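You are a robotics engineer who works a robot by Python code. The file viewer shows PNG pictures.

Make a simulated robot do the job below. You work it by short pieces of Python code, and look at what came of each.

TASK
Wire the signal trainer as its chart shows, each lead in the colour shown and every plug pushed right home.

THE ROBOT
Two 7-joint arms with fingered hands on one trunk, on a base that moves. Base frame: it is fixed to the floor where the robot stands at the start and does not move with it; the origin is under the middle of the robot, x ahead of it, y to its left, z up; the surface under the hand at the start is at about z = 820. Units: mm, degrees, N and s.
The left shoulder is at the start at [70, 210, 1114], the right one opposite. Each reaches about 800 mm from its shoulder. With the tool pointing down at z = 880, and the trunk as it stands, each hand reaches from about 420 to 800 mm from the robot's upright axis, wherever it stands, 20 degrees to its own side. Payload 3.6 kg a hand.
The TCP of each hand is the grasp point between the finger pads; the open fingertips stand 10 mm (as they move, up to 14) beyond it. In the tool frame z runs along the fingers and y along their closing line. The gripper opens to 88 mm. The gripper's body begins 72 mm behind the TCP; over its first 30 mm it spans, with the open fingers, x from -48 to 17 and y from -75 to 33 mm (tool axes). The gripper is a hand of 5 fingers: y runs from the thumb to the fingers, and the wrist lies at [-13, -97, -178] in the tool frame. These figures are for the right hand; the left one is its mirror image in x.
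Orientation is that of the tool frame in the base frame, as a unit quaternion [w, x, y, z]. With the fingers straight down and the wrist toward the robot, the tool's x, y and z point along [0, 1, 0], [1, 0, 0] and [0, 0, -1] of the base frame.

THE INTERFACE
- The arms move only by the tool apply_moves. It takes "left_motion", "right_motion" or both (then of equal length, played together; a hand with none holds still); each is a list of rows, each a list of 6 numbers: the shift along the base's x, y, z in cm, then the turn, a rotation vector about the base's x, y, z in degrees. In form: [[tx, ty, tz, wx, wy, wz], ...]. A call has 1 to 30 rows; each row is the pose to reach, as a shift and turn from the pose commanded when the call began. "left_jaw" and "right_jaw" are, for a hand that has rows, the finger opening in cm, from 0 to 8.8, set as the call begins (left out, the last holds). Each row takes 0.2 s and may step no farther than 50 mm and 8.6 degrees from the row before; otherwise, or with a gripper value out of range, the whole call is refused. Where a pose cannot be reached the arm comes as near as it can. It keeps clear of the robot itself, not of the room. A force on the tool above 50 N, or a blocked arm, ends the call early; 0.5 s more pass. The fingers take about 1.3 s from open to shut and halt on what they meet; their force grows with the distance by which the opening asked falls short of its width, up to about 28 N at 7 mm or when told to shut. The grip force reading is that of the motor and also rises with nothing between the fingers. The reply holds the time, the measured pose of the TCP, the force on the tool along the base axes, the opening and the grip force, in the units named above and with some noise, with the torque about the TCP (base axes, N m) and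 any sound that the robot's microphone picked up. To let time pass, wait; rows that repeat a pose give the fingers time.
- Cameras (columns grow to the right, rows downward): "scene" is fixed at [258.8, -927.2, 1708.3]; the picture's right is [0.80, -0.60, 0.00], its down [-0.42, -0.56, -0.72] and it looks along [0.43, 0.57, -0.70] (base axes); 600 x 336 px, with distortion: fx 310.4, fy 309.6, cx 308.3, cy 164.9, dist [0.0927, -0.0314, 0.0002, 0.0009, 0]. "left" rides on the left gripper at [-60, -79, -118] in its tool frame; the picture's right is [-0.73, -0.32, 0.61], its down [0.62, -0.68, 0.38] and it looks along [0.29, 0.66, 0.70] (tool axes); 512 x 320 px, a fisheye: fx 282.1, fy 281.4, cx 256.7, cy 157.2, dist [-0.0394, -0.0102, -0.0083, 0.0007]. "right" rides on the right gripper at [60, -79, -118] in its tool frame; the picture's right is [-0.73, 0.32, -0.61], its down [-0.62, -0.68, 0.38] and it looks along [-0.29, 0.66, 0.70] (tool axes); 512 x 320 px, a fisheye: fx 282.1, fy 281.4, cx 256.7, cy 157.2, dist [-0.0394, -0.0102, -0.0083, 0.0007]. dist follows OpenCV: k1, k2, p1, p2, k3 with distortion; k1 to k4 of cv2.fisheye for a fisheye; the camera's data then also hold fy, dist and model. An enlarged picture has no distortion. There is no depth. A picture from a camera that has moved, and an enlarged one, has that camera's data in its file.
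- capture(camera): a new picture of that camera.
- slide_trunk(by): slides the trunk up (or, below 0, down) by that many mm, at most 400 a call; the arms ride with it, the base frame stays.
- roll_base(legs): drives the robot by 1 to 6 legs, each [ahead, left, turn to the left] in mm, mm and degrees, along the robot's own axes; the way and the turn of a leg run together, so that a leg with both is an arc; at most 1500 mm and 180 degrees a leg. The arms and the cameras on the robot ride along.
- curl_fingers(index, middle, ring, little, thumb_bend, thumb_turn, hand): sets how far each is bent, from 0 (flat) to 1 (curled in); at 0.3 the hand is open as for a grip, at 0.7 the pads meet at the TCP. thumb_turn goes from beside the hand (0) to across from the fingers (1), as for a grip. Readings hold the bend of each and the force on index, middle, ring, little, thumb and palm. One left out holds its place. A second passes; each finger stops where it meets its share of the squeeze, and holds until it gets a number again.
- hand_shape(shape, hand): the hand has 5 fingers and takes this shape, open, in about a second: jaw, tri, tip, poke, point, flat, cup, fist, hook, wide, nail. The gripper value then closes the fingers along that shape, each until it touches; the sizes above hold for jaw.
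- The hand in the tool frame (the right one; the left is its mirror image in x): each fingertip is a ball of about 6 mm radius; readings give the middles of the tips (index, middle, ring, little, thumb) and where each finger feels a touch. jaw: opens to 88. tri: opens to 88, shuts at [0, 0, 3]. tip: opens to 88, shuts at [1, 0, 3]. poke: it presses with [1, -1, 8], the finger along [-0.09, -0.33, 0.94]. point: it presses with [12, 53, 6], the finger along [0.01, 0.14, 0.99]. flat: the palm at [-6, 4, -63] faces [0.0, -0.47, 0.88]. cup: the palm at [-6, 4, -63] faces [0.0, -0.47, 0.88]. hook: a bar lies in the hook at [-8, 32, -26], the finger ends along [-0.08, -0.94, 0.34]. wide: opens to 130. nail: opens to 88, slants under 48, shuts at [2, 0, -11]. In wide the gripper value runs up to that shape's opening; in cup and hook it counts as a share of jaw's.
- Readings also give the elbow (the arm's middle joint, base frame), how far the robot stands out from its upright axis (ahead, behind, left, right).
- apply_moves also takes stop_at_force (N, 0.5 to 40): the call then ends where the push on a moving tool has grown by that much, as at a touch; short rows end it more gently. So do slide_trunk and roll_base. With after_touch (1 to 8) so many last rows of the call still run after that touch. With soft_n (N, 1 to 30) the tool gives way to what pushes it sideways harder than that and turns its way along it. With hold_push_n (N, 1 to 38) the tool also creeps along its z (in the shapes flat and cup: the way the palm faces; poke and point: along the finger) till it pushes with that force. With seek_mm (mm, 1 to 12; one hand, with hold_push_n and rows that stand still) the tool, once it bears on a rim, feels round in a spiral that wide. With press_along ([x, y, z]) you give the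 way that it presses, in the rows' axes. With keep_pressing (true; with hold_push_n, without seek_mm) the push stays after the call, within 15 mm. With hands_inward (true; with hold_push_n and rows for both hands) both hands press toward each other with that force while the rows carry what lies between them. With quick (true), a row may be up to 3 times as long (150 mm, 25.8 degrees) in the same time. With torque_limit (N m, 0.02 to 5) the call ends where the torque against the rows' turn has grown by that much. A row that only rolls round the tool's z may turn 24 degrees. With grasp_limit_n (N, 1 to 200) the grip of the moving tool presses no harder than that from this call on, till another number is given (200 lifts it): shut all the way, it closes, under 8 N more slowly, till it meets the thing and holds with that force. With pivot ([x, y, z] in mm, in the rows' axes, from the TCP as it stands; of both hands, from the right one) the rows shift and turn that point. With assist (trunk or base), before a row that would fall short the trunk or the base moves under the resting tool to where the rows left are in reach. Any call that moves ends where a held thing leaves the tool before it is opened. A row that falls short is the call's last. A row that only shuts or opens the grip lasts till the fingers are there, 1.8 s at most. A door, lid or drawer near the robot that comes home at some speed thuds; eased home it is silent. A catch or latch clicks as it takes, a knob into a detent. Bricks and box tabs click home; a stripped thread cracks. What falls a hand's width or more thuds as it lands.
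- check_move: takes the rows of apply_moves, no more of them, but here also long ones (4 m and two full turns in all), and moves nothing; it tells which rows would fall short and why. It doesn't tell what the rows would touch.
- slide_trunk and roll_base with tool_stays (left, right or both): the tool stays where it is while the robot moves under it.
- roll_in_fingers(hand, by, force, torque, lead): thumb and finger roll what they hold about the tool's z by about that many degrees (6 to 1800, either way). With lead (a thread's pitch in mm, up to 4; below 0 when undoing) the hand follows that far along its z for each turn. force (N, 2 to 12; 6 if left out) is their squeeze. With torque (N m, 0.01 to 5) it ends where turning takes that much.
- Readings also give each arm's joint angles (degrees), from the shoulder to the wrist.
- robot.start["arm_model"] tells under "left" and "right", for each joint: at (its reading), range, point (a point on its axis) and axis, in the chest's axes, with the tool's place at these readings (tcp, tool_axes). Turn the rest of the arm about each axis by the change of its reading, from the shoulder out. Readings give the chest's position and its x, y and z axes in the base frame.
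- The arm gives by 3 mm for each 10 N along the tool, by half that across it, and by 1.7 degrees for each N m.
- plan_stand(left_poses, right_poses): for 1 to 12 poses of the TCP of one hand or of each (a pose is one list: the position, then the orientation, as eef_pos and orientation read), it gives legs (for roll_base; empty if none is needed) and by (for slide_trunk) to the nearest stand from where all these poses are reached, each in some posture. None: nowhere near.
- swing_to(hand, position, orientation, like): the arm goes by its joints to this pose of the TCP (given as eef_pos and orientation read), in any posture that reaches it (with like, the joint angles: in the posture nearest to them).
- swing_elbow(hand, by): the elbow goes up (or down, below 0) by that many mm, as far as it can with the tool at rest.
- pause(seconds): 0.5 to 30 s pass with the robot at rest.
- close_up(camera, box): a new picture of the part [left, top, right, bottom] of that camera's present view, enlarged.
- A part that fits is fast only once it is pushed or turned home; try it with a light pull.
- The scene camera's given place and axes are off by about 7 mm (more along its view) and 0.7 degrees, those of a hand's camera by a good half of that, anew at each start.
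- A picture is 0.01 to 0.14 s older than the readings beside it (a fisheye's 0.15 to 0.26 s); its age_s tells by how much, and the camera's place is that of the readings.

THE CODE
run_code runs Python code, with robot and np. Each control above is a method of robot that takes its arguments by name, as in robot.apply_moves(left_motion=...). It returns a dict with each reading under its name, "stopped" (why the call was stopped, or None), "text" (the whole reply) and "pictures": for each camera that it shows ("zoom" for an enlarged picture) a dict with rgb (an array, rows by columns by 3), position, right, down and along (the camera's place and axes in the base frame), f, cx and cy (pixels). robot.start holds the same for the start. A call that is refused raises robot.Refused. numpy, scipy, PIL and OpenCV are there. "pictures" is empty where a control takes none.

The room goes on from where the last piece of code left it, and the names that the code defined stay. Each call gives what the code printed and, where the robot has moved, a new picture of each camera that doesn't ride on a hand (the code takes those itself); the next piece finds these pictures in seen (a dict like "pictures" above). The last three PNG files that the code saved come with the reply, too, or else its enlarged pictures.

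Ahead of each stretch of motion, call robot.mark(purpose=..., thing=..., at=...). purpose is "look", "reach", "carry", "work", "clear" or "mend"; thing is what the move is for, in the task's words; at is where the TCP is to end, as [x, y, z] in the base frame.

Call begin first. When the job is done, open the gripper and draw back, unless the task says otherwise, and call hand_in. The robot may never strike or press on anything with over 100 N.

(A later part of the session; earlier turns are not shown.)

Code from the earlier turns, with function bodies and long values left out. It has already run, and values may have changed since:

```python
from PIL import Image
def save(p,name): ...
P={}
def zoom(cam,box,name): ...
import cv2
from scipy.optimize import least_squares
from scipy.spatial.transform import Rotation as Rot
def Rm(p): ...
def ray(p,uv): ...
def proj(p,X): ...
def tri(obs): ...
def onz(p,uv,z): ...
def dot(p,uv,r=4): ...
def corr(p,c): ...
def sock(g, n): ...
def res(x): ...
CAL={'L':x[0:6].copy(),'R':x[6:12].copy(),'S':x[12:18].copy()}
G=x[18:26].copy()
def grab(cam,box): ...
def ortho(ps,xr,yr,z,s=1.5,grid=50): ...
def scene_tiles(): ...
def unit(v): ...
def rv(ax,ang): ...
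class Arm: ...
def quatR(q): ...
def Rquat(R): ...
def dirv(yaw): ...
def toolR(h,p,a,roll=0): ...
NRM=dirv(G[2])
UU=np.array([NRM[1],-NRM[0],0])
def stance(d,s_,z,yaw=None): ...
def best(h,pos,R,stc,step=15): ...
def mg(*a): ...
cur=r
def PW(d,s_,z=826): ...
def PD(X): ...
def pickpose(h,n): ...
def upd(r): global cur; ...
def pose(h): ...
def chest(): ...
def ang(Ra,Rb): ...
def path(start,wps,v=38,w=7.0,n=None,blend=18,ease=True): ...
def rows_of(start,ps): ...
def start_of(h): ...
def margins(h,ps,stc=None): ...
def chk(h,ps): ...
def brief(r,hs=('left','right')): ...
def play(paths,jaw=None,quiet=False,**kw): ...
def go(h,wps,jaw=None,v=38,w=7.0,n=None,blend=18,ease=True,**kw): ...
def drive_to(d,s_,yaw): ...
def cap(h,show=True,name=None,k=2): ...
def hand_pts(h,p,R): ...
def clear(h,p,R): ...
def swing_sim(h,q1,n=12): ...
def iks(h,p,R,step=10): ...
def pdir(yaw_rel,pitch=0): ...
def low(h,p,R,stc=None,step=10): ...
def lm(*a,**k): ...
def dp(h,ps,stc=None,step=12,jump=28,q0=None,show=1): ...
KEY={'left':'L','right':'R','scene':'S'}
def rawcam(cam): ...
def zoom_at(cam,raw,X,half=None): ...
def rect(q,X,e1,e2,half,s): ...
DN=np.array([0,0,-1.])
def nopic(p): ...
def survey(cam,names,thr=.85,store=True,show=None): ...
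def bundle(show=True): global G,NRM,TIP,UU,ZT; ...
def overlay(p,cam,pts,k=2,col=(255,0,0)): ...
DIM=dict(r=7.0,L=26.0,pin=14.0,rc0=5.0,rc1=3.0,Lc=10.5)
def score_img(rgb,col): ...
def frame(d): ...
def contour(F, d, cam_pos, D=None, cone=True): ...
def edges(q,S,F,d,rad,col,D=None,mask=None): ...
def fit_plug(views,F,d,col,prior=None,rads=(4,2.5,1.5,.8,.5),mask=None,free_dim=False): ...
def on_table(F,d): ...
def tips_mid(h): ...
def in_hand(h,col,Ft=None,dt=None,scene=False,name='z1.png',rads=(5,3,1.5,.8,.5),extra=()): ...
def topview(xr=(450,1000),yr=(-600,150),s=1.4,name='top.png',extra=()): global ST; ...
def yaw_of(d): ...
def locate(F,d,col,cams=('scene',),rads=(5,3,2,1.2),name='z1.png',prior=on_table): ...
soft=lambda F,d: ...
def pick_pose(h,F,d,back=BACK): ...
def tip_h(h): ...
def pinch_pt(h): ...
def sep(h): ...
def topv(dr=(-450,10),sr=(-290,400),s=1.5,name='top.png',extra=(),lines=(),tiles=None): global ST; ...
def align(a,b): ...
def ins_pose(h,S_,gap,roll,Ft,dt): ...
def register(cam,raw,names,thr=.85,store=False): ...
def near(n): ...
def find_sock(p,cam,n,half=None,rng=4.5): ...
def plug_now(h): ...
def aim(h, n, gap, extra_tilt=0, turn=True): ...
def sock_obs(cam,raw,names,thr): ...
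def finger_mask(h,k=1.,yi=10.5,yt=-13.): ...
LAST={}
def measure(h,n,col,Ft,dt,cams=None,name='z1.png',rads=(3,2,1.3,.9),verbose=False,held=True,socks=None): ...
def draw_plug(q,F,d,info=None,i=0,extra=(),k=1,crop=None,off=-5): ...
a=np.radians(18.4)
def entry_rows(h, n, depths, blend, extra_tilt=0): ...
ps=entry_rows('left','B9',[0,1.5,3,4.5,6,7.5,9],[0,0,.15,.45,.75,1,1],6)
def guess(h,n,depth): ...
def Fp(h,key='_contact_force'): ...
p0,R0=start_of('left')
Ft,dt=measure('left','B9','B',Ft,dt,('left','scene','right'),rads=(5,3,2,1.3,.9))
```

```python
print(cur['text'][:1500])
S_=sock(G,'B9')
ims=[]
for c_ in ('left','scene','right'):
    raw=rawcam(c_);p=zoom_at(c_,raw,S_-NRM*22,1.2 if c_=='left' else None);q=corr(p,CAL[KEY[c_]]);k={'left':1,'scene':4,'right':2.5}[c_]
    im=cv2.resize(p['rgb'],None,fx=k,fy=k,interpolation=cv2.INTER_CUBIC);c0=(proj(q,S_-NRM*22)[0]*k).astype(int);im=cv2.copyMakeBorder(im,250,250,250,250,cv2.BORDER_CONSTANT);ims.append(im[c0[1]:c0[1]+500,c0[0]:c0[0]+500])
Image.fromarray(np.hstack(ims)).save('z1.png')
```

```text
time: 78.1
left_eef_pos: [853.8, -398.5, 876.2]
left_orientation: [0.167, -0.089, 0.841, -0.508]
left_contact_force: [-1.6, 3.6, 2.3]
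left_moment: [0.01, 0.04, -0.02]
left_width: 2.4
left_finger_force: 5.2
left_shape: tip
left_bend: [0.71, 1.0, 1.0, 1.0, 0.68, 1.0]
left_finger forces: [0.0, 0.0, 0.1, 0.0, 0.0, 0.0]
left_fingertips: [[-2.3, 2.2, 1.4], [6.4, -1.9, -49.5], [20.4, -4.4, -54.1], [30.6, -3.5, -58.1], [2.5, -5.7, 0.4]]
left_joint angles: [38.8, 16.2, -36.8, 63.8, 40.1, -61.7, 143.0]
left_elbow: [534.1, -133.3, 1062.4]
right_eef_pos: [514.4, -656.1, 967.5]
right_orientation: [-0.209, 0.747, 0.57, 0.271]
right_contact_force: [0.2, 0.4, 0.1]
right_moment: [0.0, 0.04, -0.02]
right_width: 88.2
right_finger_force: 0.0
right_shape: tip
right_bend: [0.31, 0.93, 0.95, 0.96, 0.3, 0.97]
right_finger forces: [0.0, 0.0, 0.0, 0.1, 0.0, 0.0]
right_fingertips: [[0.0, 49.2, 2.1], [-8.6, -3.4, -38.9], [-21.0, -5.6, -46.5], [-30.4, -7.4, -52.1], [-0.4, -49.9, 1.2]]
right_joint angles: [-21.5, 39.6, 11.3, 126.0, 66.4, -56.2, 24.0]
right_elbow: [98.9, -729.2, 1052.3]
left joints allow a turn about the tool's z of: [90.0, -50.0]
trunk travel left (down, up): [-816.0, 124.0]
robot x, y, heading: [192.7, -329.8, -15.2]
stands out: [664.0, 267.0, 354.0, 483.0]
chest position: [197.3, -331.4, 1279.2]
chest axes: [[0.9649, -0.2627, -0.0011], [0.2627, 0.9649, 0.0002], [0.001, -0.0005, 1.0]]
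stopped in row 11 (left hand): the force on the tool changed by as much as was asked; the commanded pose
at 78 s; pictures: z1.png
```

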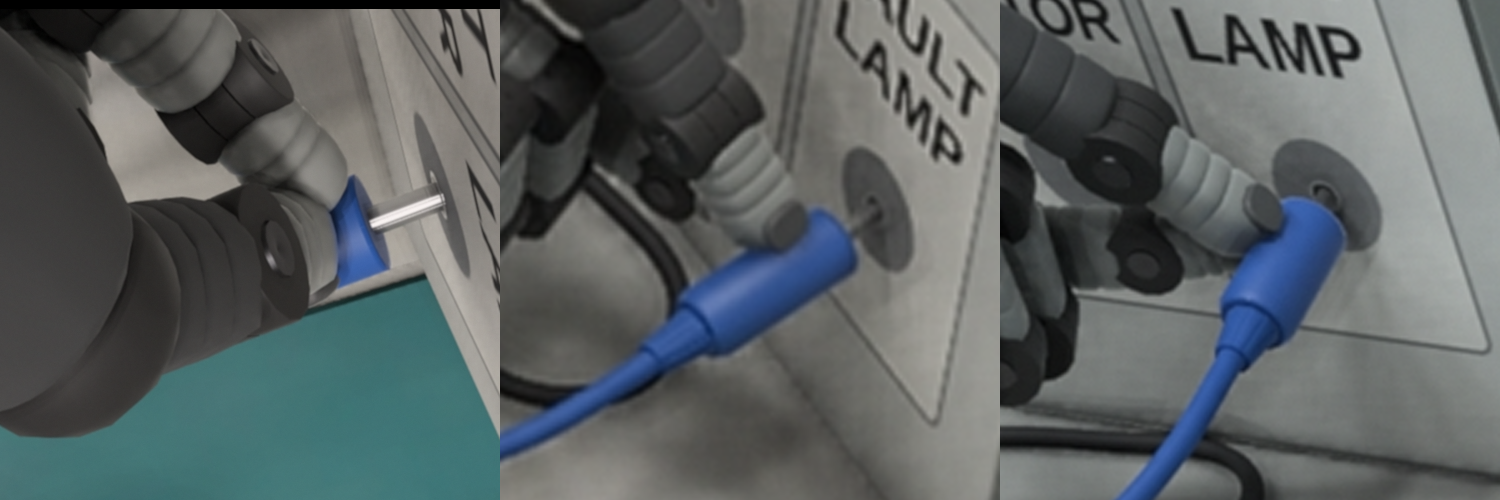

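```python
robot.mark(purpose='mend',thing='blue plug in FAULT LAMP',at=(S_-NRM*42).round(0).tolist())
p0,R0=start_of('left')
r=play({'left':[(p0,R0)]*3},jaw={'left':22},grasp_limit_n=5);print(Fp('left'))
def views3(X,cams=('left','scene','right'),sz=400,name='z1.png',mm=70):
    ims=[]
    for c_ in cams:
        raw=rawcam(c_);dist=np.linalg.norm(X-raw['position']);need=mm*raw['f']/dist/84
        p=zoom_at(c_,raw,X,None if c_=='scene' else float(np.clip(need*1.1,1,3.5)))
        if p is None: continue
        q=corr(p,CAL[KEY[c_]]);k=sz/(mm*q['f']/((X-q['position'])@q['along']))
        im=cv2.resize(p['rgb'],None,fx=k,fy=k,interpolation=cv2.INTER_CUBIC);c0=(proj(q,X)[0]*k).astype(int);h=sz//2;im=cv2.copyMakeBorder(im,h,h,h,h,cv2.BORDER_CONSTANT);c0=np.clip(c0,0,[im.shape[1]-sz,im.shape[0]-sz]);ims.append(im[c0[1]:c0[1]+sz,c0[0]:c0[0]+sz])
    Image.fromarray(np.hstack(ims)).save(name)
views3(S_-NRM*22)
```

```text
t 80.3 stopped=None
 left pos [853.7, -399.4, 878.3] F [0.1, 0.6, 0.2] M [-0.02, -0.02, 0.0] w 20.4 grip 0.1 q [38.6, 16.5, -36.7, 64.3, 40.1, -62.0, 143.0]
 >left_mean force: [-0.14, 0.37, 0.21]
 >right_mean force: [0.25, -0.06, -0.01]
 >left joints allow a turn about the tool's z of: [90.0, -50.0]
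[-0.  -0.6  0.2]
at 80 s; pictures: scene, z1.png
```

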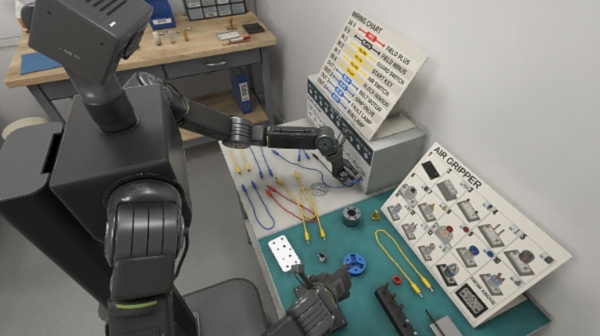

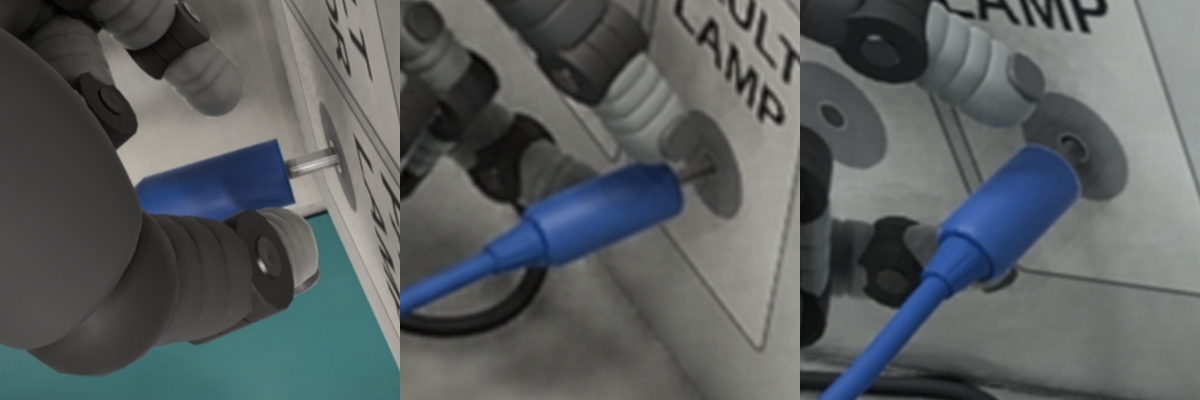

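```python
Ft,dt=measure('left','B9','B',*guess('left','B9',4.2),('left','scene','right'),rads=(4,3,2,1.3,.9),held=False)
pt,Rt=pose('left');print('pinch',PD(pt+LAST['shift']+Rt@[0,-1.3,3.5])-PD(S_),cur['left_fingertips'])
```

```text
tip-socket (n,right,up) [ 5.08 -0.77 -1.16] sd [0.5  0.56 0.66] dir (right,up) -1.3 3.6 face -8.6 tilt 28.7 back 7.2 off [ 7.37  8.96 15.66] shift [-3.16 -7.63 10.85] [28, 47, 47] med 0.35
pinch [-17.3  -11.2   13.47] [[0.6, 17.1, 4.0], [8.0, -3.3, -39.7], [20.7, -5.7, -47.3], [30.0, -7.0, -51.9], [-0.1, -18.4, 2.0]]
at 80 s; pictures: z1.png
```

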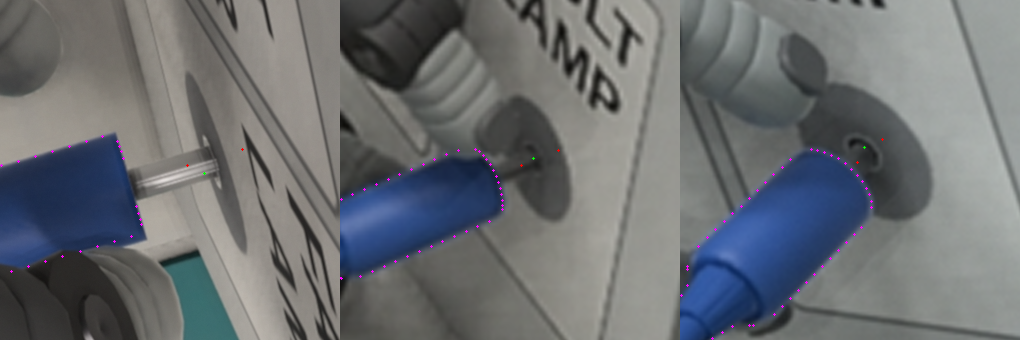

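```python
SH=np.array([-1.9,-1.2,1.0])@np.array([NRM,UU,-DN]);LAST['shift']=SH
MP=np.array([0,-1.3,3.5])
def pinch_to(h,X,Q=np.eye(3),shift=None):
    pt,Rt=pose(h);pc,Rc_=start_of(h);m=pt+(LAST['shift'] if shift is None else shift)+Rt@MP
    return pc+(X-Q@Rt@MP)-(m-Rt@MP),Q@Rc_
F,d=LAST['F'],LAST['d'];pt,Rt=pose('left');Q=rv(Rt[:,1],-np.radians(8))
tg=pinch_to('left',F-d*32.5,Q);mid=pinch_to('left',F-d*16+[0,0,1.5],rv(Rt[:,1],-np.radians(4)))
r=go('left',[mid,tg],n=4,quiet=True)
views3(S_-NRM*28,name='z2.png')
r=play({'left':[start_of('left')]*4},jaw={'left':0},grasp_limit_n=6);print(Fp('left'),cur['left_finger forces'],cur['left_fingertips'])
views3(S_-NRM*28)
```

```text
t 83.4 stopped=None
 left pos [827.8, -402.7, 867.7] F [0.0, 1.0, -0.6] M [0.0, 0.02, 0.01] w 1.5 grip 3.4 q [31.0, 16.8, -37.1, 74.9, 27.5, -60.5, 157.4]
 >left_mean force: [-0.46, -0.19, 0.14]
 >left_touch: [[-3.1, -2.0, -1.1], -, -, -, [-3.1, -5.0, -2.1]]
 >right_mean force: [0.17, -0.04, -0.08]
 >left joints allow a turn about the tool's z of: [90.0, -90.0]
[-0.2 -1.  -0.6] [1.5, 0.1, 0.0, 0.0, 1.7, 0.1] [[-2.6, 1.5, 2.8], [6.4, -3.5, -43.5], [20.5, -6.2, -49.6], [31.2, -5.8, -54.8], [-0.7, -8.2, 1.8]]
at 83 s; pictures: scene, z2.png, z1.png
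```

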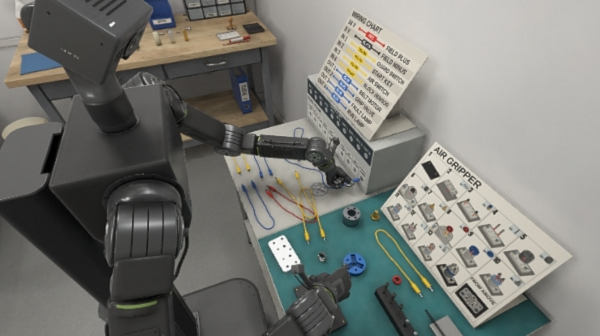

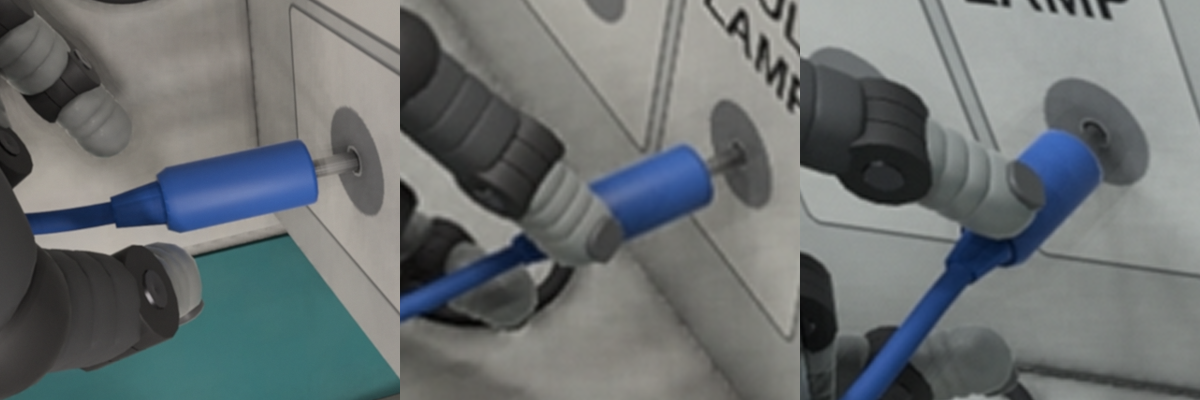

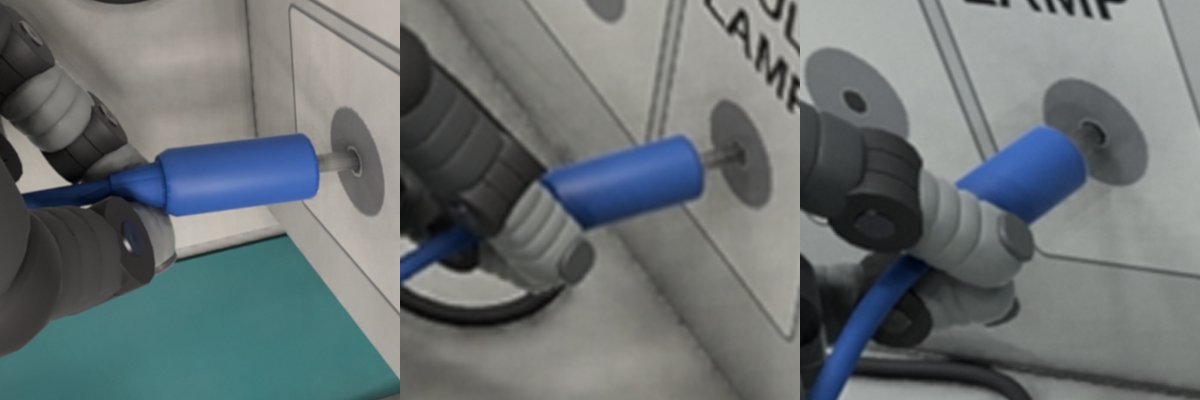

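```python
def in_tool(h,col,Ft,dt,prior=None,rads=(4,2.5,1.5,.9,.6),name='z1.png',mask=None):
    pt,Rt=pose(h);F,d=pt+Rt@Ft,Rt@dt;raw=rawcam(h);q=corr(zoom_at(h,raw,F-d*10,1.2),CAL[KEY[h]])
    F,d,info=fit_plug([q],F,d,col,prior,rads=rads,mask=mask);Fl,dl=Rt.T@(F-pt),Rt.T@d;c=Fl+dl*((MP-Fl)@dl);sg=1 if h=='right' else -1
    qv=unit(np.cross(dl,[0,1,0]))*sg
    print('tilt %.1f back %.1f'%(np.degrees(np.arctan2(dl[2],sg*dl[0])),(Fl-MP)@dl),'axis-pinch: y %.1f out %.1f'%((c-MP)[1],(c-MP)@qv),'dy %.1f'%np.degrees(dl[1]),'| world face',PD(F).round(1),'dir %.1f %.1f'%(np.degrees(d@UU),np.degrees(d[2])),{k:info[k] for k in('n','inl','med')},'sd',np.sqrt(np.diag(info['cov']))[:3])
    if name: Image.fromarray(draw_plug(q,F,d,info,extra=[pt+Rt@t for t in np.array(cur[h+'_fingertips'])[[0,4]]])).save(name)
    return Fl,dl
g=guess('left','B9',5)
F1,d1=in_tool('left','B',g[0]+[0,1,-2],unit(g[1]+[0,-.1,.05]),name='z2.png');print(PD(S_))
Ft,dt=measure('left','B9','B',F1,d1,('left','scene','right'),rads=(3,2,1.3,.9),held=False,verbose=True)
```

```text
tilt 44.2 back 30.8 axis-pinch: y -0.8 out -9.7 dy -7.1 | world face [ -7.1 223.6 873. ] dir 5.9 0.6 {'n': [45], 'inl': 44, 'med': 0.13} sd [0.08 0.18 0.28]
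[  0.   224.28 875.33]
left B8 0.97(1.5,-0.6) B9 0.94(1.4,-1.0)
scene B7 0.97(0.1,0.1) B8 0.97(0.1,0.2) B9 0.94(0.1,0.1) T7 0.96(-0.0,0.0) T8 0.96(0.1,0.0) T9 0.96(0.1,-0.1)
right T7 0.97(-0.1,0.6) T8 0.98(-0.0,0.5) T9 0.98(-0.0,0.4)
tip-socket (n,right,up) [3.94 0.03 0.18] sd [0.11 0.12 0.19] dir (right,up) 5.4 1.4 face -9.7 tilt 43.3 back 30.4 off [-6.71 -1.16 -7.34] shift [-2.23 -0.05  1.28] [34, 38, 30] med 0.30
at 83 s; pictures: z2.png, z1.png
```

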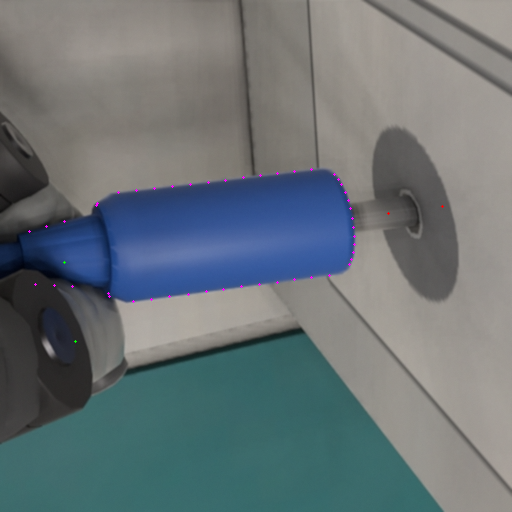

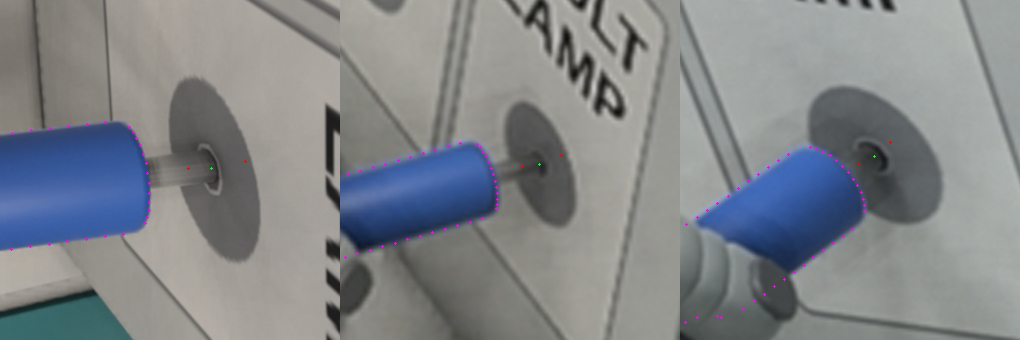

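```python
tg=pinch_to('left',S_-NRM*41.5+[0,0,-1.]);print(PD(tg[0])-PD(start_of('left')[0]))
r=go('left',[tg],n=4,jaw=14,quiet=True)
F1,d1=in_tool('left','B',*guess('left','B9',4))
```

```text
[-0.7  -4.27  5.61]
tilt 40.7 back 32.7 axis-pinch: y 1.1 out -0.3 dy -8.3 | world face [ -7.1 224.9 873.1] dir 3.3 3.2 {'n': [47], 'inl': 47, 'med': 0.17} sd [0.08 0.22 0.33]
at 85 s; pictures: scene, z1.png
```

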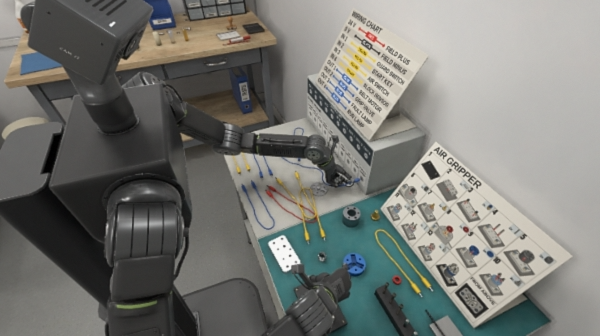

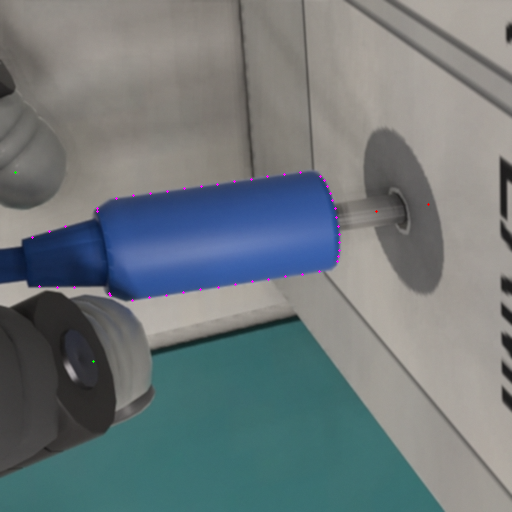

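```python
robot.mark(purpose='work',thing='blue plug into FAULT LAMP',at=(S_-NRM*30).round(0).tolist())
pt,Rt=pose('left');yv=Rt[:,1];print(np.degrees(yv@NRM));Q=align(yv,unit(yv-NRM*(yv@NRM)))
m=pt+LAST['shift']+Rt@MP;print(PD(m)-PD(S_))
tg=pinch_to('left',m,Q)
r=play({'left':[tg]*6},jaw={'left':0},grasp_limit_n=7);print(Fp('left'),cur['left_finger forces'],cur['left_fingertips'])
F1,d1=in_tool('left','B',F1,d1,mask=finger_mask('left',1,8,-10))
```

```text
-3.94552657587067
[-42.03  -0.59  -2.01]
t 86.6 stopped=None
 left pos [829.3, -395.4, 874.4] F [-0.7, 0.9, 0.5] M [-0.02, 0.03, -0.03] w 0.1 grip 2.9 q [29.5, 18.5, -36.7, 77.3, 27.5, -58.0, 155.4]
 >left_mean force: [-0.2, 0.0, 0.25]
 >left_touch: [[-0.2, 4.5, 4.8], -, -, -, [1.2, -2.7, 5.9]]
 >right_mean force: [0.16, 0.05, 0.07]
 >left joints allow a turn about the tool's z of: [80.0, -100.0]
[-0.9 -0.8  0.5] [4.2, 0.1, 0.0, 0.0, 4.2, 0.1] [[-0.7, 8.2, 3.0], [6.6, -2.8, -45.6], [20.7, -4.5, -51.6], [29.8, -6.1, -57.1], [1.3, -7.1, 2.6]]
tilt 39.6 back 31.5 axis-pinch: y 4.9 out 4.9 dy -6.4 | world face [ -6.8 225.  870.5] dir 3.2 5.1 {'n': [38], 'inl': 38, 'med': 0.13} sd [0.1  0.24 0.36]
at 87 s; pictures: scene, z1.png
```

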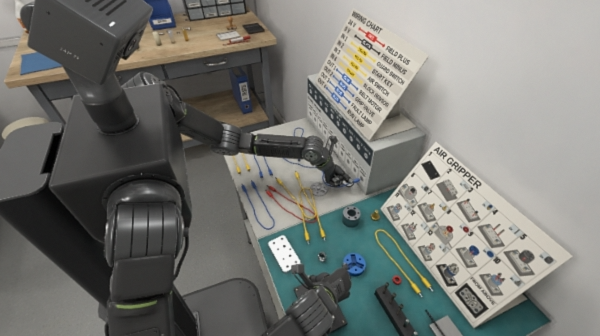

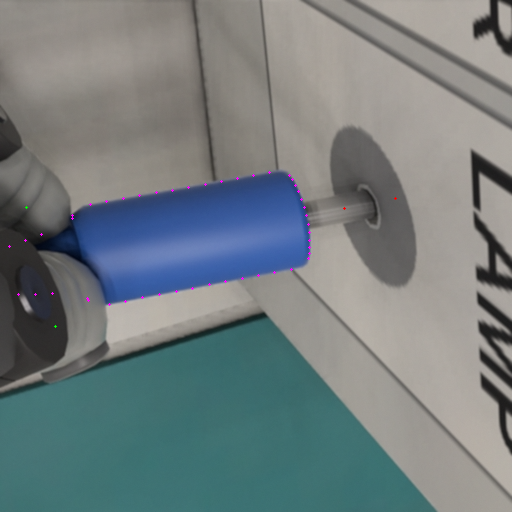

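```python
MOUNT={}
for h in ('left','right'):
    ps_=[];Rs_=[]
    for k_ in ([P['L1']] if h=='left' else [P['R1']]):
        pt=np.array(robot.start[h+'_eef_pos']);Rt=quatR(robot.start[h+'_orientation']);print(h,Rt.T@(k_['position']-pt),(Rt.T@Rm(k_)).T.round(3))
sgx=np.array([-1,1,1])
Mr=np.array([[-0.73,0.32,-0.61],[-0.62,-0.68,0.38],[-0.29,0.66,0.70]])
for i in range(4):
    a=rawcam('left');print(a['position'],a['along'].round(4),a['age_s'])
pt,Rt=pose('left');print(pt+Rt@[-60,-79,-118],Rt.T@(a['position']-pt),(Rt.T@Rm(a)).T.round(3).tolist())
save({'rgb':np.zeros((4,4,3))},'z0.png')
```

```text
left [ -59.74  -79.86 -116.17] [[-0.73 -0.32  0.61]
 [ 0.62 -0.68  0.38]
 [ 0.29  0.66  0.7 ]]
right [  59.9   -79.07 -117.84] [[-0.72  0.32 -0.61]
 [-0.62 -0.68  0.38]
 [-0.29  0.66  0.69]]
[ 816.6 -315.5 1002.4] [ 0.14 -0.37 -0.92] 0.191
[ 816.6 -315.5 1002.4] [ 0.14 -0.37 -0.92] 0.191
[ 816.6 -315.5 1002.4] [ 0.14 -0.37 -0.92] 0.191
[ 816.6 -315.5 1002.4] [ 0.14 -0.37 -0.92] 0.191
[ 817.   -314.32 1004.94] [ -58.44  -77.34 -116.33] [[-0.728, -0.322, 0.605], [0.621, -0.682, 0.385], [0.289, 0.656, 0.697]]
at 87 s; pictures: none, as the robot has not moved
```

```python
def orth(M): U,_,V=np.linalg.svd(M);return U@V
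MOUNT={'left':(np.array([-60,-79,-118.]),orth(np.array([[-0.728,-0.322,0.605],[0.621,-0.682,0.385],[0.289,0.656,0.697]]).T))}
MOUNT['right']=(np.array([60,-79,-118.]),orth(np.array([[-0.728,0.322,-0.605],[-0.621,-0.682,0.385],[-0.289,0.656,0.697]]).T))
def tool_of(h,p): R=Rm(p)@MOUNT[h][1].T;return np.array(p['position'])-R@MOUNT[h][0],R
print('cmd',start_of('left')[0],'cur',pose('left')[0],'pic',tool_of('left',rawcam('left'))[0])
r=upd(robot.pause(seconds=0.5));t_=tool_of('left',rawcam('left'))
print('cur',pose('left')[0],'pic',t_[0],ang(t_[1],pose('left')[1]),ang(start_of('left')[1],pose('left')[1]),cur.get('left_touch'),cur['left_fingertips'],cur['chest position'])
print('right',pose('right')[0],tool_of('right',rawcam('right'))[0])
save({'rgb':np.zeros((4,4,3))},'z0.png')
```

```text
cmd [ 828.1  -394.5   873.85] cur [ 829.3 -395.4  874.4] pic [ 828.9  -396.59  871.87]
cur [ 829.3 -395.4  874.5] pic [ 828.91 -396.6   871.87] 0.014530310942678357 0.4836272571949031 [[0.0, 4.2, 4.5], None, None, None, [1.2, -2.2, 6.2]] [[-0.7, 8.2, 3.0], [6.6, -2.8, -45.6], [20.7, -4.5, -51.6], [29.8, -6.1, -57.1], [1.4, -5.9, 3.6]] [197.1, -331.1, 1279.5]
right [ 514.5 -656.4  967.3] [ 513.52 -657.37  967.67]
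at 87 s; pictures: scene
```

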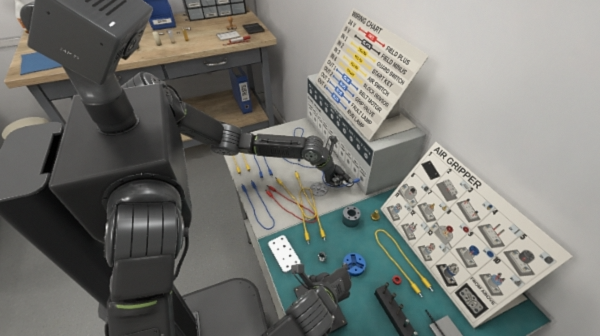

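```python
def in_tool(h,col,Ft,dt,prior=None,rads=(4,2.5,1.5,.9,.6),name='z1.png',mask=None):
    raw=rawcam(h);pt,Rt=tool_of(h,raw);F,d=pt+Rt@Ft,Rt@dt;q=corr(zoom_at(h,raw,F-d*10,1.2),CAL[KEY[h]]);sh=pt-pose(h)[0]
    F,d,info=fit_plug([q],F,d,col,prior,rads=rads,mask=(lambda q,X:mask(q,X,sh)) if mask else None);Fl,dl=Rt.T@(F-pt),Rt.T@d;c=Fl+dl*((MP-Fl)@dl);sg=1 if h=='right' else -1
    qv=unit(np.cross(dl,[0,1,0]))*sg
    print('tilt %.1f back %.1f'%(np.degrees(np.arctan2(dl[2],sg*dl[0])),(Fl-MP)@dl),'axis-pinch: y %.1f out %.1f'%((c-MP)[1],(c-MP)@qv),'dy %.1f'%np.degrees(dl[1]),'| world face',PD(F).round(1),'dir %.1f %.1f'%(np.degrees(d@UU),np.degrees(d[2])),{k:info[k] for k in('n','inl','med')},'pic-read',sh)
    if name: Image.fromarray(draw_plug(q,F,d,info,extra=[pt+Rt@t for t in np.array(cur[h+'_fingertips'])[[0,4]]])).save(name)
    return Fl,dl
F1,d1=in_tool('left','B',F1,d1,mask=finger_mask('left',1,8,-10),name='z2.png')
print(register('left',rawcam('left'),['B8','B9'])[1])
views3(S_-NRM*30,mm=55)
```

```text
tilt 39.1 back 31.8 axis-pinch: y 3.6 out 3.0 dy -6.7 | world face [ -6.7 225.1 870.2] dir 3.0 5.6 {'n': [38], 'inl': 38, 'med': 0.14} pic-read [-0.39 -1.2  -2.63]
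B8 0.98(1.3,-0.4) B9 0.94(1.2,-1.2) e=[-1.74  0.57 -2.42 -0.07 -0.04  0.02]
at 87 s; pictures: z2.png, z1.png
```

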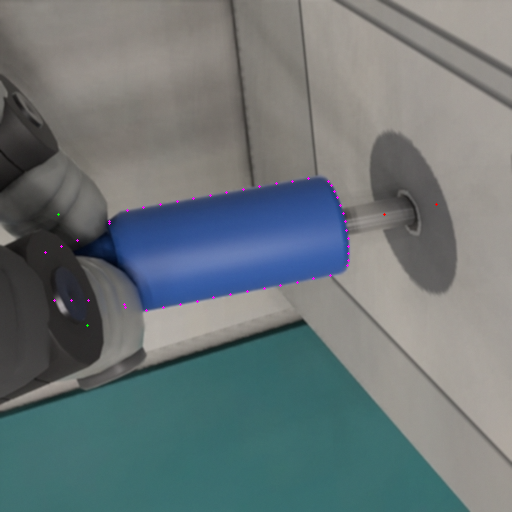

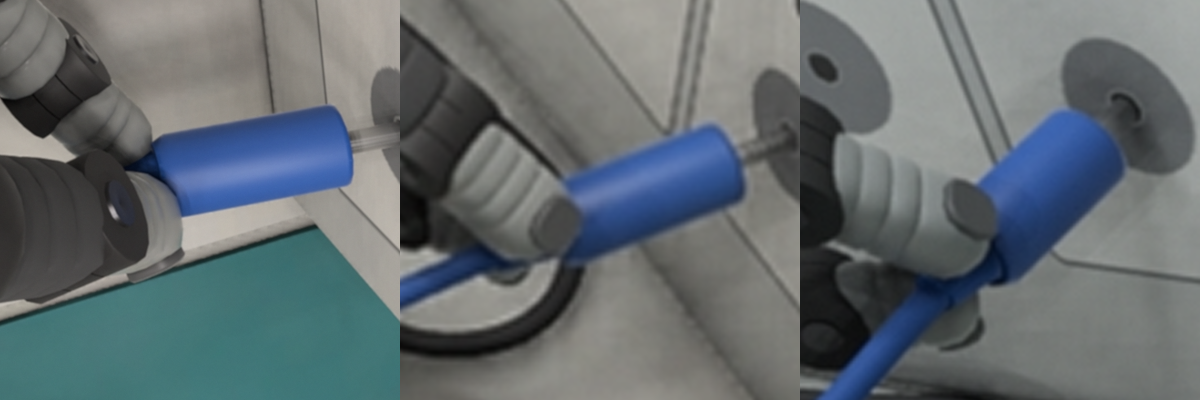

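```python
def qdir(h):
    Rt=pose(h)[1];return unit(np.cross(NRM,Rt[:,1]))*(1 if h=='right' else -1)
p0,R0=start_of('left');print(PD(p0+qdir('left'))-PD(p0))
tg=(p0+qdir('left')*2.2-R0[:,1]*2.5-NRM*.5,R0)
r=play({'left':[(p0,R0),tg,tg]},jaw={'left':11},quiet=True)
F1,d1=in_tool('left','B',F1+[0,2,-2],d1,mask=finger_mask('left',1,13,-14),name='z2.png');print(cur['left_fingertips'])
```

```text
[ 0.    0.88 -0.47]
tilt 40.0 back 31.1 axis-pinch: y 4.2 out -0.2 dy -6.0 | world face [ -8.3 224.9 873. ] dir 3.4 4.7 {'n': [47], 'inl': 47, 'med': 0.08} pic-read [ 0.35  1.06 -0.22]
[[-1.2, 10.7, 2.7], [7.1, -2.6, -40.4], [20.2, -6.8, -46.6], [31.1, -6.5, -52.0], [0.1, -11.8, 2.1]]
at 89 s; pictures: scene, z2.png
```

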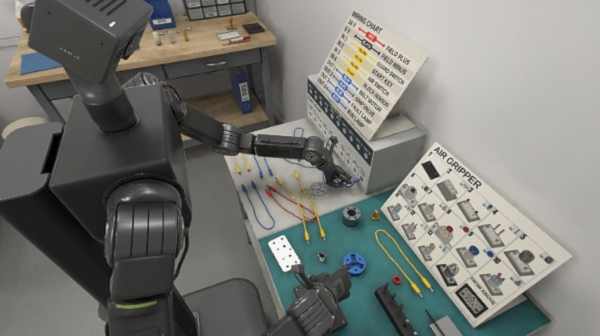

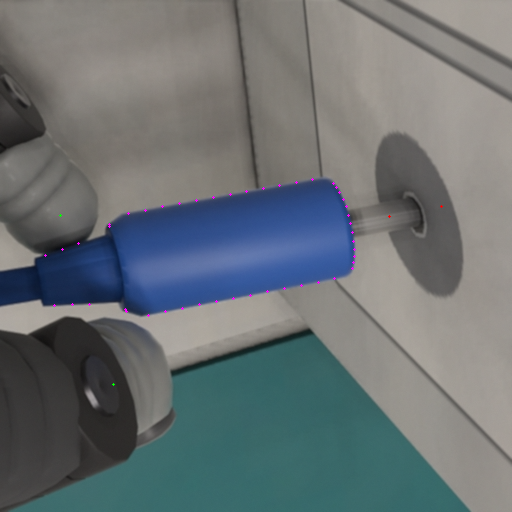

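```python
p0,R0=start_of('left')
r=play({'left':[(p0,R0)]*5},jaw={'left':0},grasp_limit_n=7,quiet=True);print(Fp('left'),cur['left_finger forces'],cur['left_fingertips'],cur.get('left_touch'))
F1,d1=in_tool('left','B',F1+[0,-1,0],d1,mask=finger_mask('left',1,8,-10),name='z2.png')
r=play({'left':[(p0+NRM*x,R0) for x in (1.5,3,4.5,6,7,7)]},stop_at_force=15);print(Fp('left'),cur['left_finger forces'],cur['left_fingertips'],(pose('left')[0]-p0)@NRM)
F1,d1=in_tool('left','B',F1,d1,mask=finger_mask('left',1,8,-10),name='z1.png')
```

```text
[-2.5 -0.5  0. ] [6.4, 0.0, 0.1, 0.0, 5.7, 0.0] [[-0.8, 7.4, 4.0], [6.9, -2.0, -48.8], [20.9, -3.7, -55.2], [31.3, -4.7, -59.4], [-0.1, -7.2, 3.3]] [[-1.0, 4.5, 4.4], None, None, None, [0.5, -2.5, 4.0]]
tilt 38.2 back 32.0 axis-pinch: y 3.2 out 0.9 dy -3.9 | world face [ -7.8 224.7 872.8] dir 0.9 3.6 {'n': [41], 'inl': 39, 'med': 0.13} pic-read [ 0.43  1.15 -0.23]
t 92.7 stopped=None
 left pos [832.1, -399.5, 875.0] F [-4.5, 1.6, 0.1] M [0.0, 0.05, 0.01] w 0.0 grip 4.7 q [30.5, 17.6, -36.6, 75.7, 27.7, -58.0, 154.9]
 >left_touch: [[-1.0, 3.7, 4.7], -, -, -, [1.9, -1.6, 4.6]]
 >left joints allow a turn about the tool's z of: [80.0, -90.0]
[-4.7 -0.7  0.1] [6.4, 0.0, 0.0, 0.1, 4.7, 0.0] [[-0.8, 7.4, 4.0], [7.0, -2.2, -48.2], [20.9, -3.7, -55.2], [31.3, -4.7, -59.4], [1.1, -6.9, 2.9]] 5.3717124349817835
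tilt 36.5 back 30.5 axis-pinch: y 3.9 out 3.4 dy -3.6 | world face [ -4.7 226.8 871.7] dir -0.7 4.0 {'n': [36], 'inl': 36, 'med': 0.1} pic-read [-0.68 -1.16 -0.26]
at 93 s; pictures: scene, z2.png, z1.png
```

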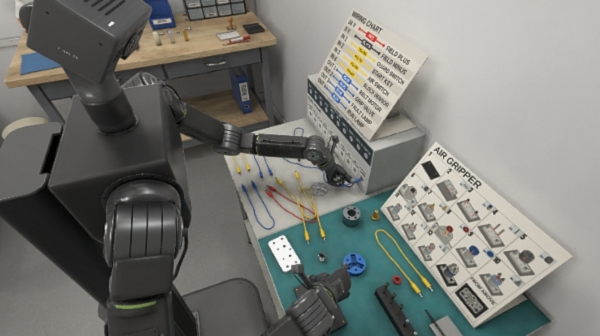

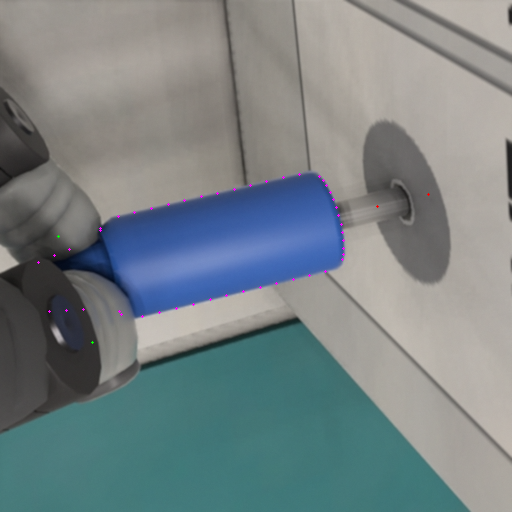

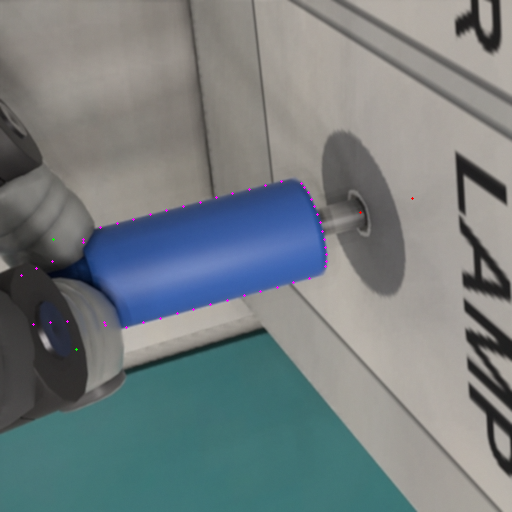

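```python
p0,R0=start_of('left');qv=qdir('left')
r=play({'left':[(p0+NRM*x+qv*min(x/4,1)*1.,R0) for x in (1.5,3,4.5,6,7,8,9,10,10)]},stop_at_force=8);print(Fp('left'),cur['left_finger forces'],cur['left_fingertips'],(pose('left')[0]-p0)@NRM)
F1,d1=in_tool('left','B',F1,d1,mask=finger_mask('left',1,8,-10),name='z2.png')
views3(S_-NRM*20,mm=60)
```

```text
resync left 10.2 0.5
t 94.3 stopped=stopped in row 5 (left hand): the force on the tool changed by as much as was asked; the commanded pose now lies on the row's line, as far along as the tool got
 left pos [833.4, -401.3, 875.5] F [-5.1, 2.7, 1.1] M [0.04, 0.02, -0.01] w 0.0 grip 5.2 q [30.7, 17.4, -36.4, 75.3, 27.7, -58.0, 154.6]
 >left_touch: [[-1.6, 3.8, 6.0], -, -, -, [1.9, -2.6, 4.3]]
 >left joints allow a turn about the tool's z of: [80.0, -90.0]
 >stopped in row 5 (left hand): the force on the tool changed by as much as was asked; the commanded pose now lies on the row's line, as far along as the tool got
[-5.5 -1.7  1.1] [7.3, 0.0, 0.0, 0.1, 5.6, 0.1] [[-0.8, 7.4, 4.0], [6.7, -2.5, -47.3], [21.7, -3.5, -53.2], [31.4, -5.8, -58.5], [2.2, -7.2, 2.7]] -0.011032886783134984
tilt 35.1 back 29.4 axis-pinch: y 3.6 out 4.1 dy -3.1 | world face [ -3.5 227.  871.4] dir -2.1 4.2 {'n': [36], 'inl': 35, 'med': 0.15} pic-read [ 0.18  0.06 -1.04]
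at 94 s; pictures: scene, z2.png, z1.png
```

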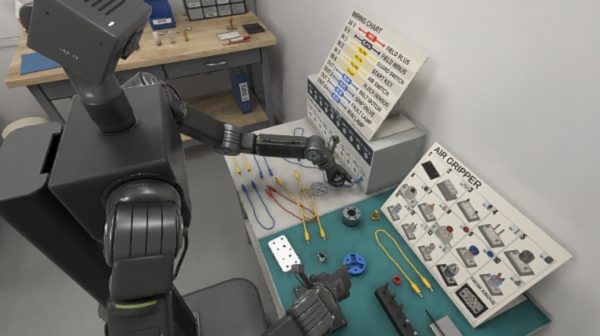

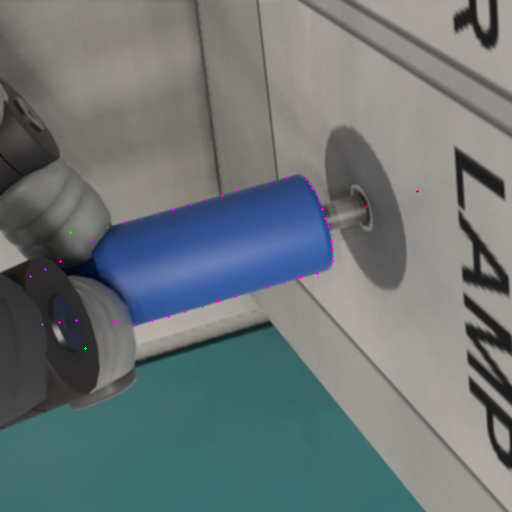

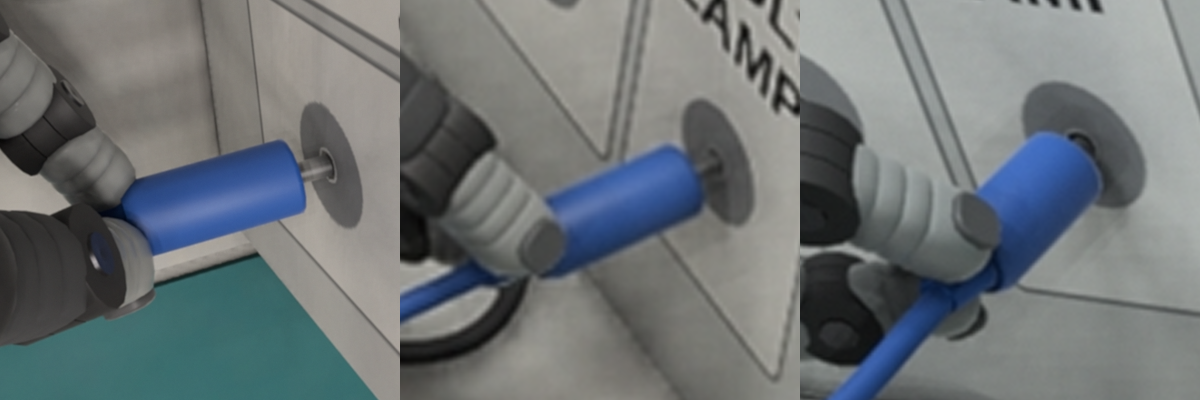

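```python
def hcam(h,p):
    # picture with the camera's place taken from the latest reading
    pt,Rt=pose(h);q=dict(p);q['position']=pt+Rt@MOUNT[h][0];return q
_raw0=rawcam;_grab0=grab
def rawcam(c_): p=robot.capture(camera=c_)['pictures'][c_];return p if c_=='scene' else hcam(c_,p)
def grab(c_,box): p=robot.close_up(camera=c_,box=box)['pictures']['zoom'];return p if c_=='scene' else hcam(c_,p)
Ft,dt=measure('left','B9','B',F1,d1,('left','scene','right'),rads=(2,1.3,.9),held=False,verbose=True)
print(Fp('left'))
```

```text
left B8 0.97(1.5,0.5) B9 0.90(1.4,0.3)
scene B7 0.97(0.1,0.1) B8 0.96(0.1,0.2) T7 0.96(-0.0,0.0) T8 0.96(0.1,0.0) T9 0.96(0.1,-0.0)
right T7 0.98(0.6,0.5) T8 0.98(0.6,0.5) T9 0.98(0.4,0.4)
tip-socket (n,right,up) [7.25 0.01 0.31] sd [0.11 0.12 0.18] dir (right,up) -2.0 4.1 face -6.4 tilt 35.3 back 28.4 off [1.26 2.88 2.04] shift [-1.82 -1.06  0.83] [35, 40, 39] med 0.36
[-5.5 -1.7  1.1]
at 94 s; pictures: z1.png
```

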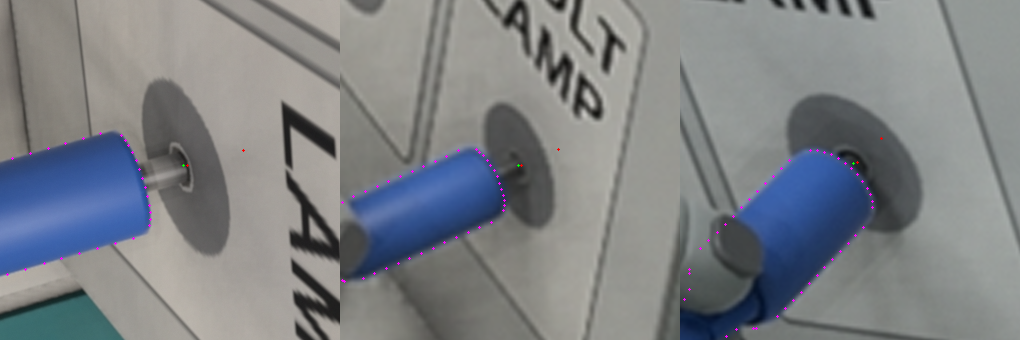

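```python
p0,R0=start_of('left');d=LAST['d'];lat=(d-NRM*(d@NRM))*40-qdir('left')*.7;print(PD(p0+lat)-PD(p0))
r=play({'left':[(p0+lat*b+NRM*x,R0) for x,b in ((0,.5),(.5,1),(2,1),(3.5,1),(5,1),(6.5,1),(8,1),(9,1),(9,1))]},stop_at_force=9);print(Fp('left'),cur['left_finger forces'],cur['left_fingertips'],(pose('left')[0]-p0)@NRM)
Ft,dt=measure('left','B9','B',Ft,dt,('left','scene','right'),rads=(4,2,1.3,.9),held=False)
```

```text
[-0.   -2.02  3.2 ]
t 96.8 stopped=None
 left pos [841.1, -399.8, 878.7] F [-9.5, 6.4, 1.6] M [0.03, 0.04, -0.03] w 0.0 grip 4.9 q [31.9, 16.9, -36.0, 73.4, 28.5, -57.9, 153.4]
 >left_touch: [[-0.2, 4.6, 5.0], -, -, -, [5.1, -2.6, 5.4]]
 >left joints allow a turn about the tool's z of: [80.0, -80.0]
[-10.5  -4.5   1.6] [8.1, 0.0, 0.0, 0.0, 9.4, 0.0] [[-0.3, 7.5, 3.4], [6.7, -2.5, -47.3], [21.7, -3.5, -53.2], [31.4, -5.8, -58.5], [4.6, -7.4, 1.9]] 7.276790868915936
tip-socket (n,right,up) [ 9.61 -0.1   0.12] sd [0.13 0.14 0.2 ] dir (right,up) -2.3 1.1 face -4.1 tilt 36.8 back 23.6 off [2.91 2.3  3.93] shift [-1.98 -0.71  0.42] [31, 41, 39] med 0.33
at 97 s; pictures: scene, z1.png
```

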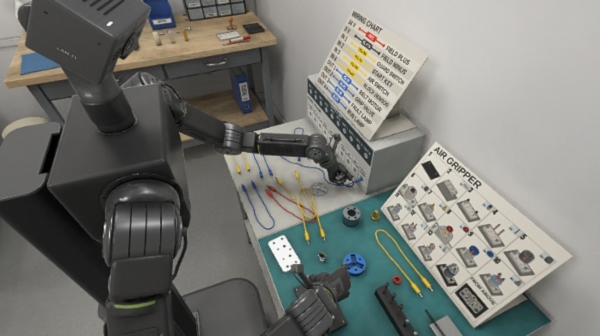

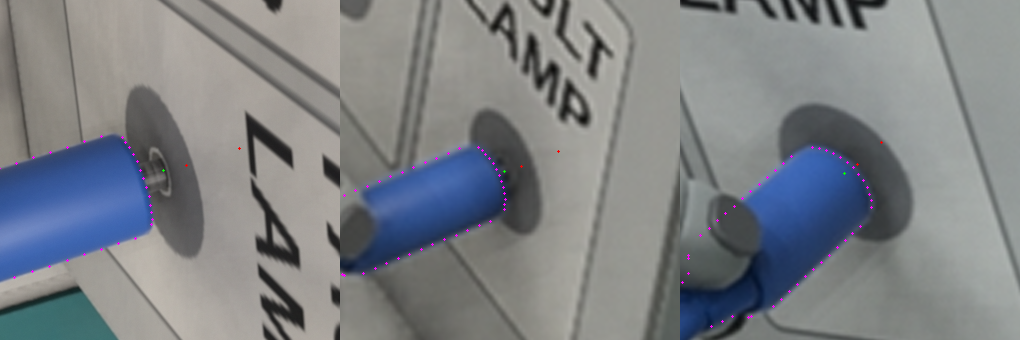

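```python
p0,R0=start_of('left');lat=-UU*3.-DN*1.
r=play({'left':[(p0+lat*b+NRM*x,R0) for x,b in ((0,.4),(.3,.8),(1,1),(2,1),(3,1),(3,1),(3,1))]},stop_at_force=8);print(Fp('left'),Fp('left','_mean force') if 'left_mean force' in cur else '',cur['left_finger forces'],cur['left_fingertips'],(pose('left')[0]-p0)@NRM)
Ft,dt=measure('left','B9','B',Ft,dt,('left','scene','right'),rads=(4,2,1.3,.9),held=False)
```

```text
t 98.8 stopped=None
 left pos [846.6, -396.9, 880.8] F [-0.1, 3.4, 2.2] M [-0.03, 0.02, -0.01] w 0.0 grip 4.8 q [32.5, 17.0, -35.6, 72.7, 29.0, -57.7, 152.6]
 >left_mean force: [-4.35, 4.15, 1.88]
 >left_touch: [-, -, -, -, [2.2, -1.5, 4.0]]
 >right_mean force: [0.04, -0.09, -0.33]
 >left joints allow a turn about the tool's z of: [80.0, -80.0]
[-0.7 -3.3  2.2] [-5.1 -3.3  1.9] [0.1, 0.0, 0.0, 0.0, 6.2, 0.0] [[-0.3, 4.2, 3.0], [7.0, -3.9, -46.6], [21.7, -3.5, -53.2], [31.4, -5.8, -58.5], [1.7, -4.2, 2.4]] 3.1283269415617396
tip-socket (n,right,up) [ 9.67 -0.23  0.15] sd [0.13 0.15 0.2 ] dir (right,up) -2.3 1.5 face -4.0 tilt 36.4 back 17.4 off [4.95 1.9  6.75] shift [-0.78 -0.44 -0.53] [25, 46, 47] med 0.36
at 99 s; pictures: scene, z1.png
```

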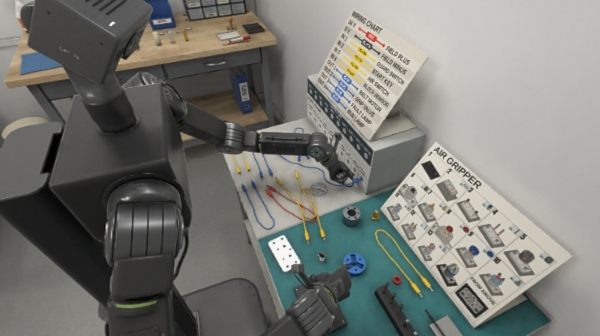

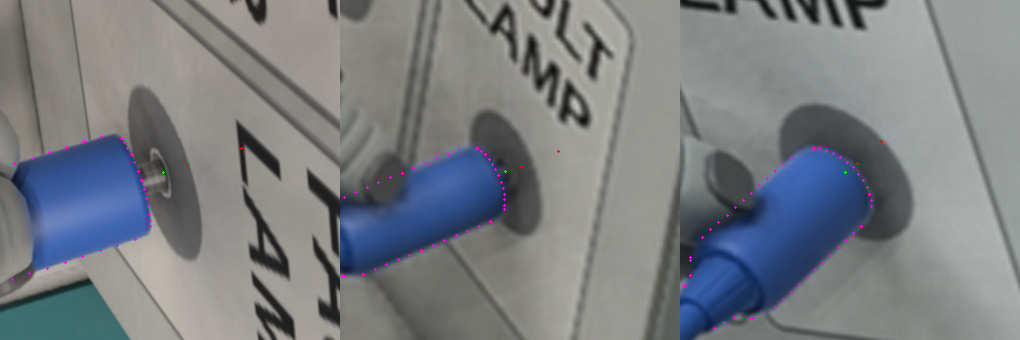

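```python
robot.mark(purpose='mend',thing='blue plug in FAULT LAMP',at=(S_-NRM*20).round(0).tolist())
p0,R0=start_of('left');pt,Rt=pose('left');qv=qdir('left')
LAST['shift']=np.array([-1.8,-.7,.5])@np.array([NRM,UU,-DN])
tilt_now=np.degrees(np.arcsin(Rt[:,2]@NRM));print(tilt_now)
Q=rv(Rt[:,1],np.radians(tilt_now-28))
tg=pinch_to('left',S_-NRM*(4+15.5)+qv*3.,Q)
r=play({'left':[(p0,R0)]*2+path((p0,R0),[tg],n=4)},jaw={'left':20},quiet=True);print(Fp('left'))
F1,d1=in_tool('left','B',*guess('left','B9',9.7),mask=finger_mask('left',1,17,-18),name='z2.png');print(cur['left_fingertips'])
```

```text
39.16627560135422
[-0.3 -0.   0.3]
tilt 27.6 back 14.2 axis-pinch: y 1.4 out -4.6 dy -0.3 | world face [ -2.5 226.1 873.2] dir -0.2 0.7 {'n': [34], 'inl': 34, 'med': 0.1} pic-read [-0.1  -0.02  0.02]
[[-0.1, 15.5, 2.9], [7.7, -2.8, -39.2], [21.5, -5.4, -46.4], [31.1, -7.1, -51.5], [-0.2, -16.8, 1.5]]
at 102 s; pictures: scene, z2.png
```

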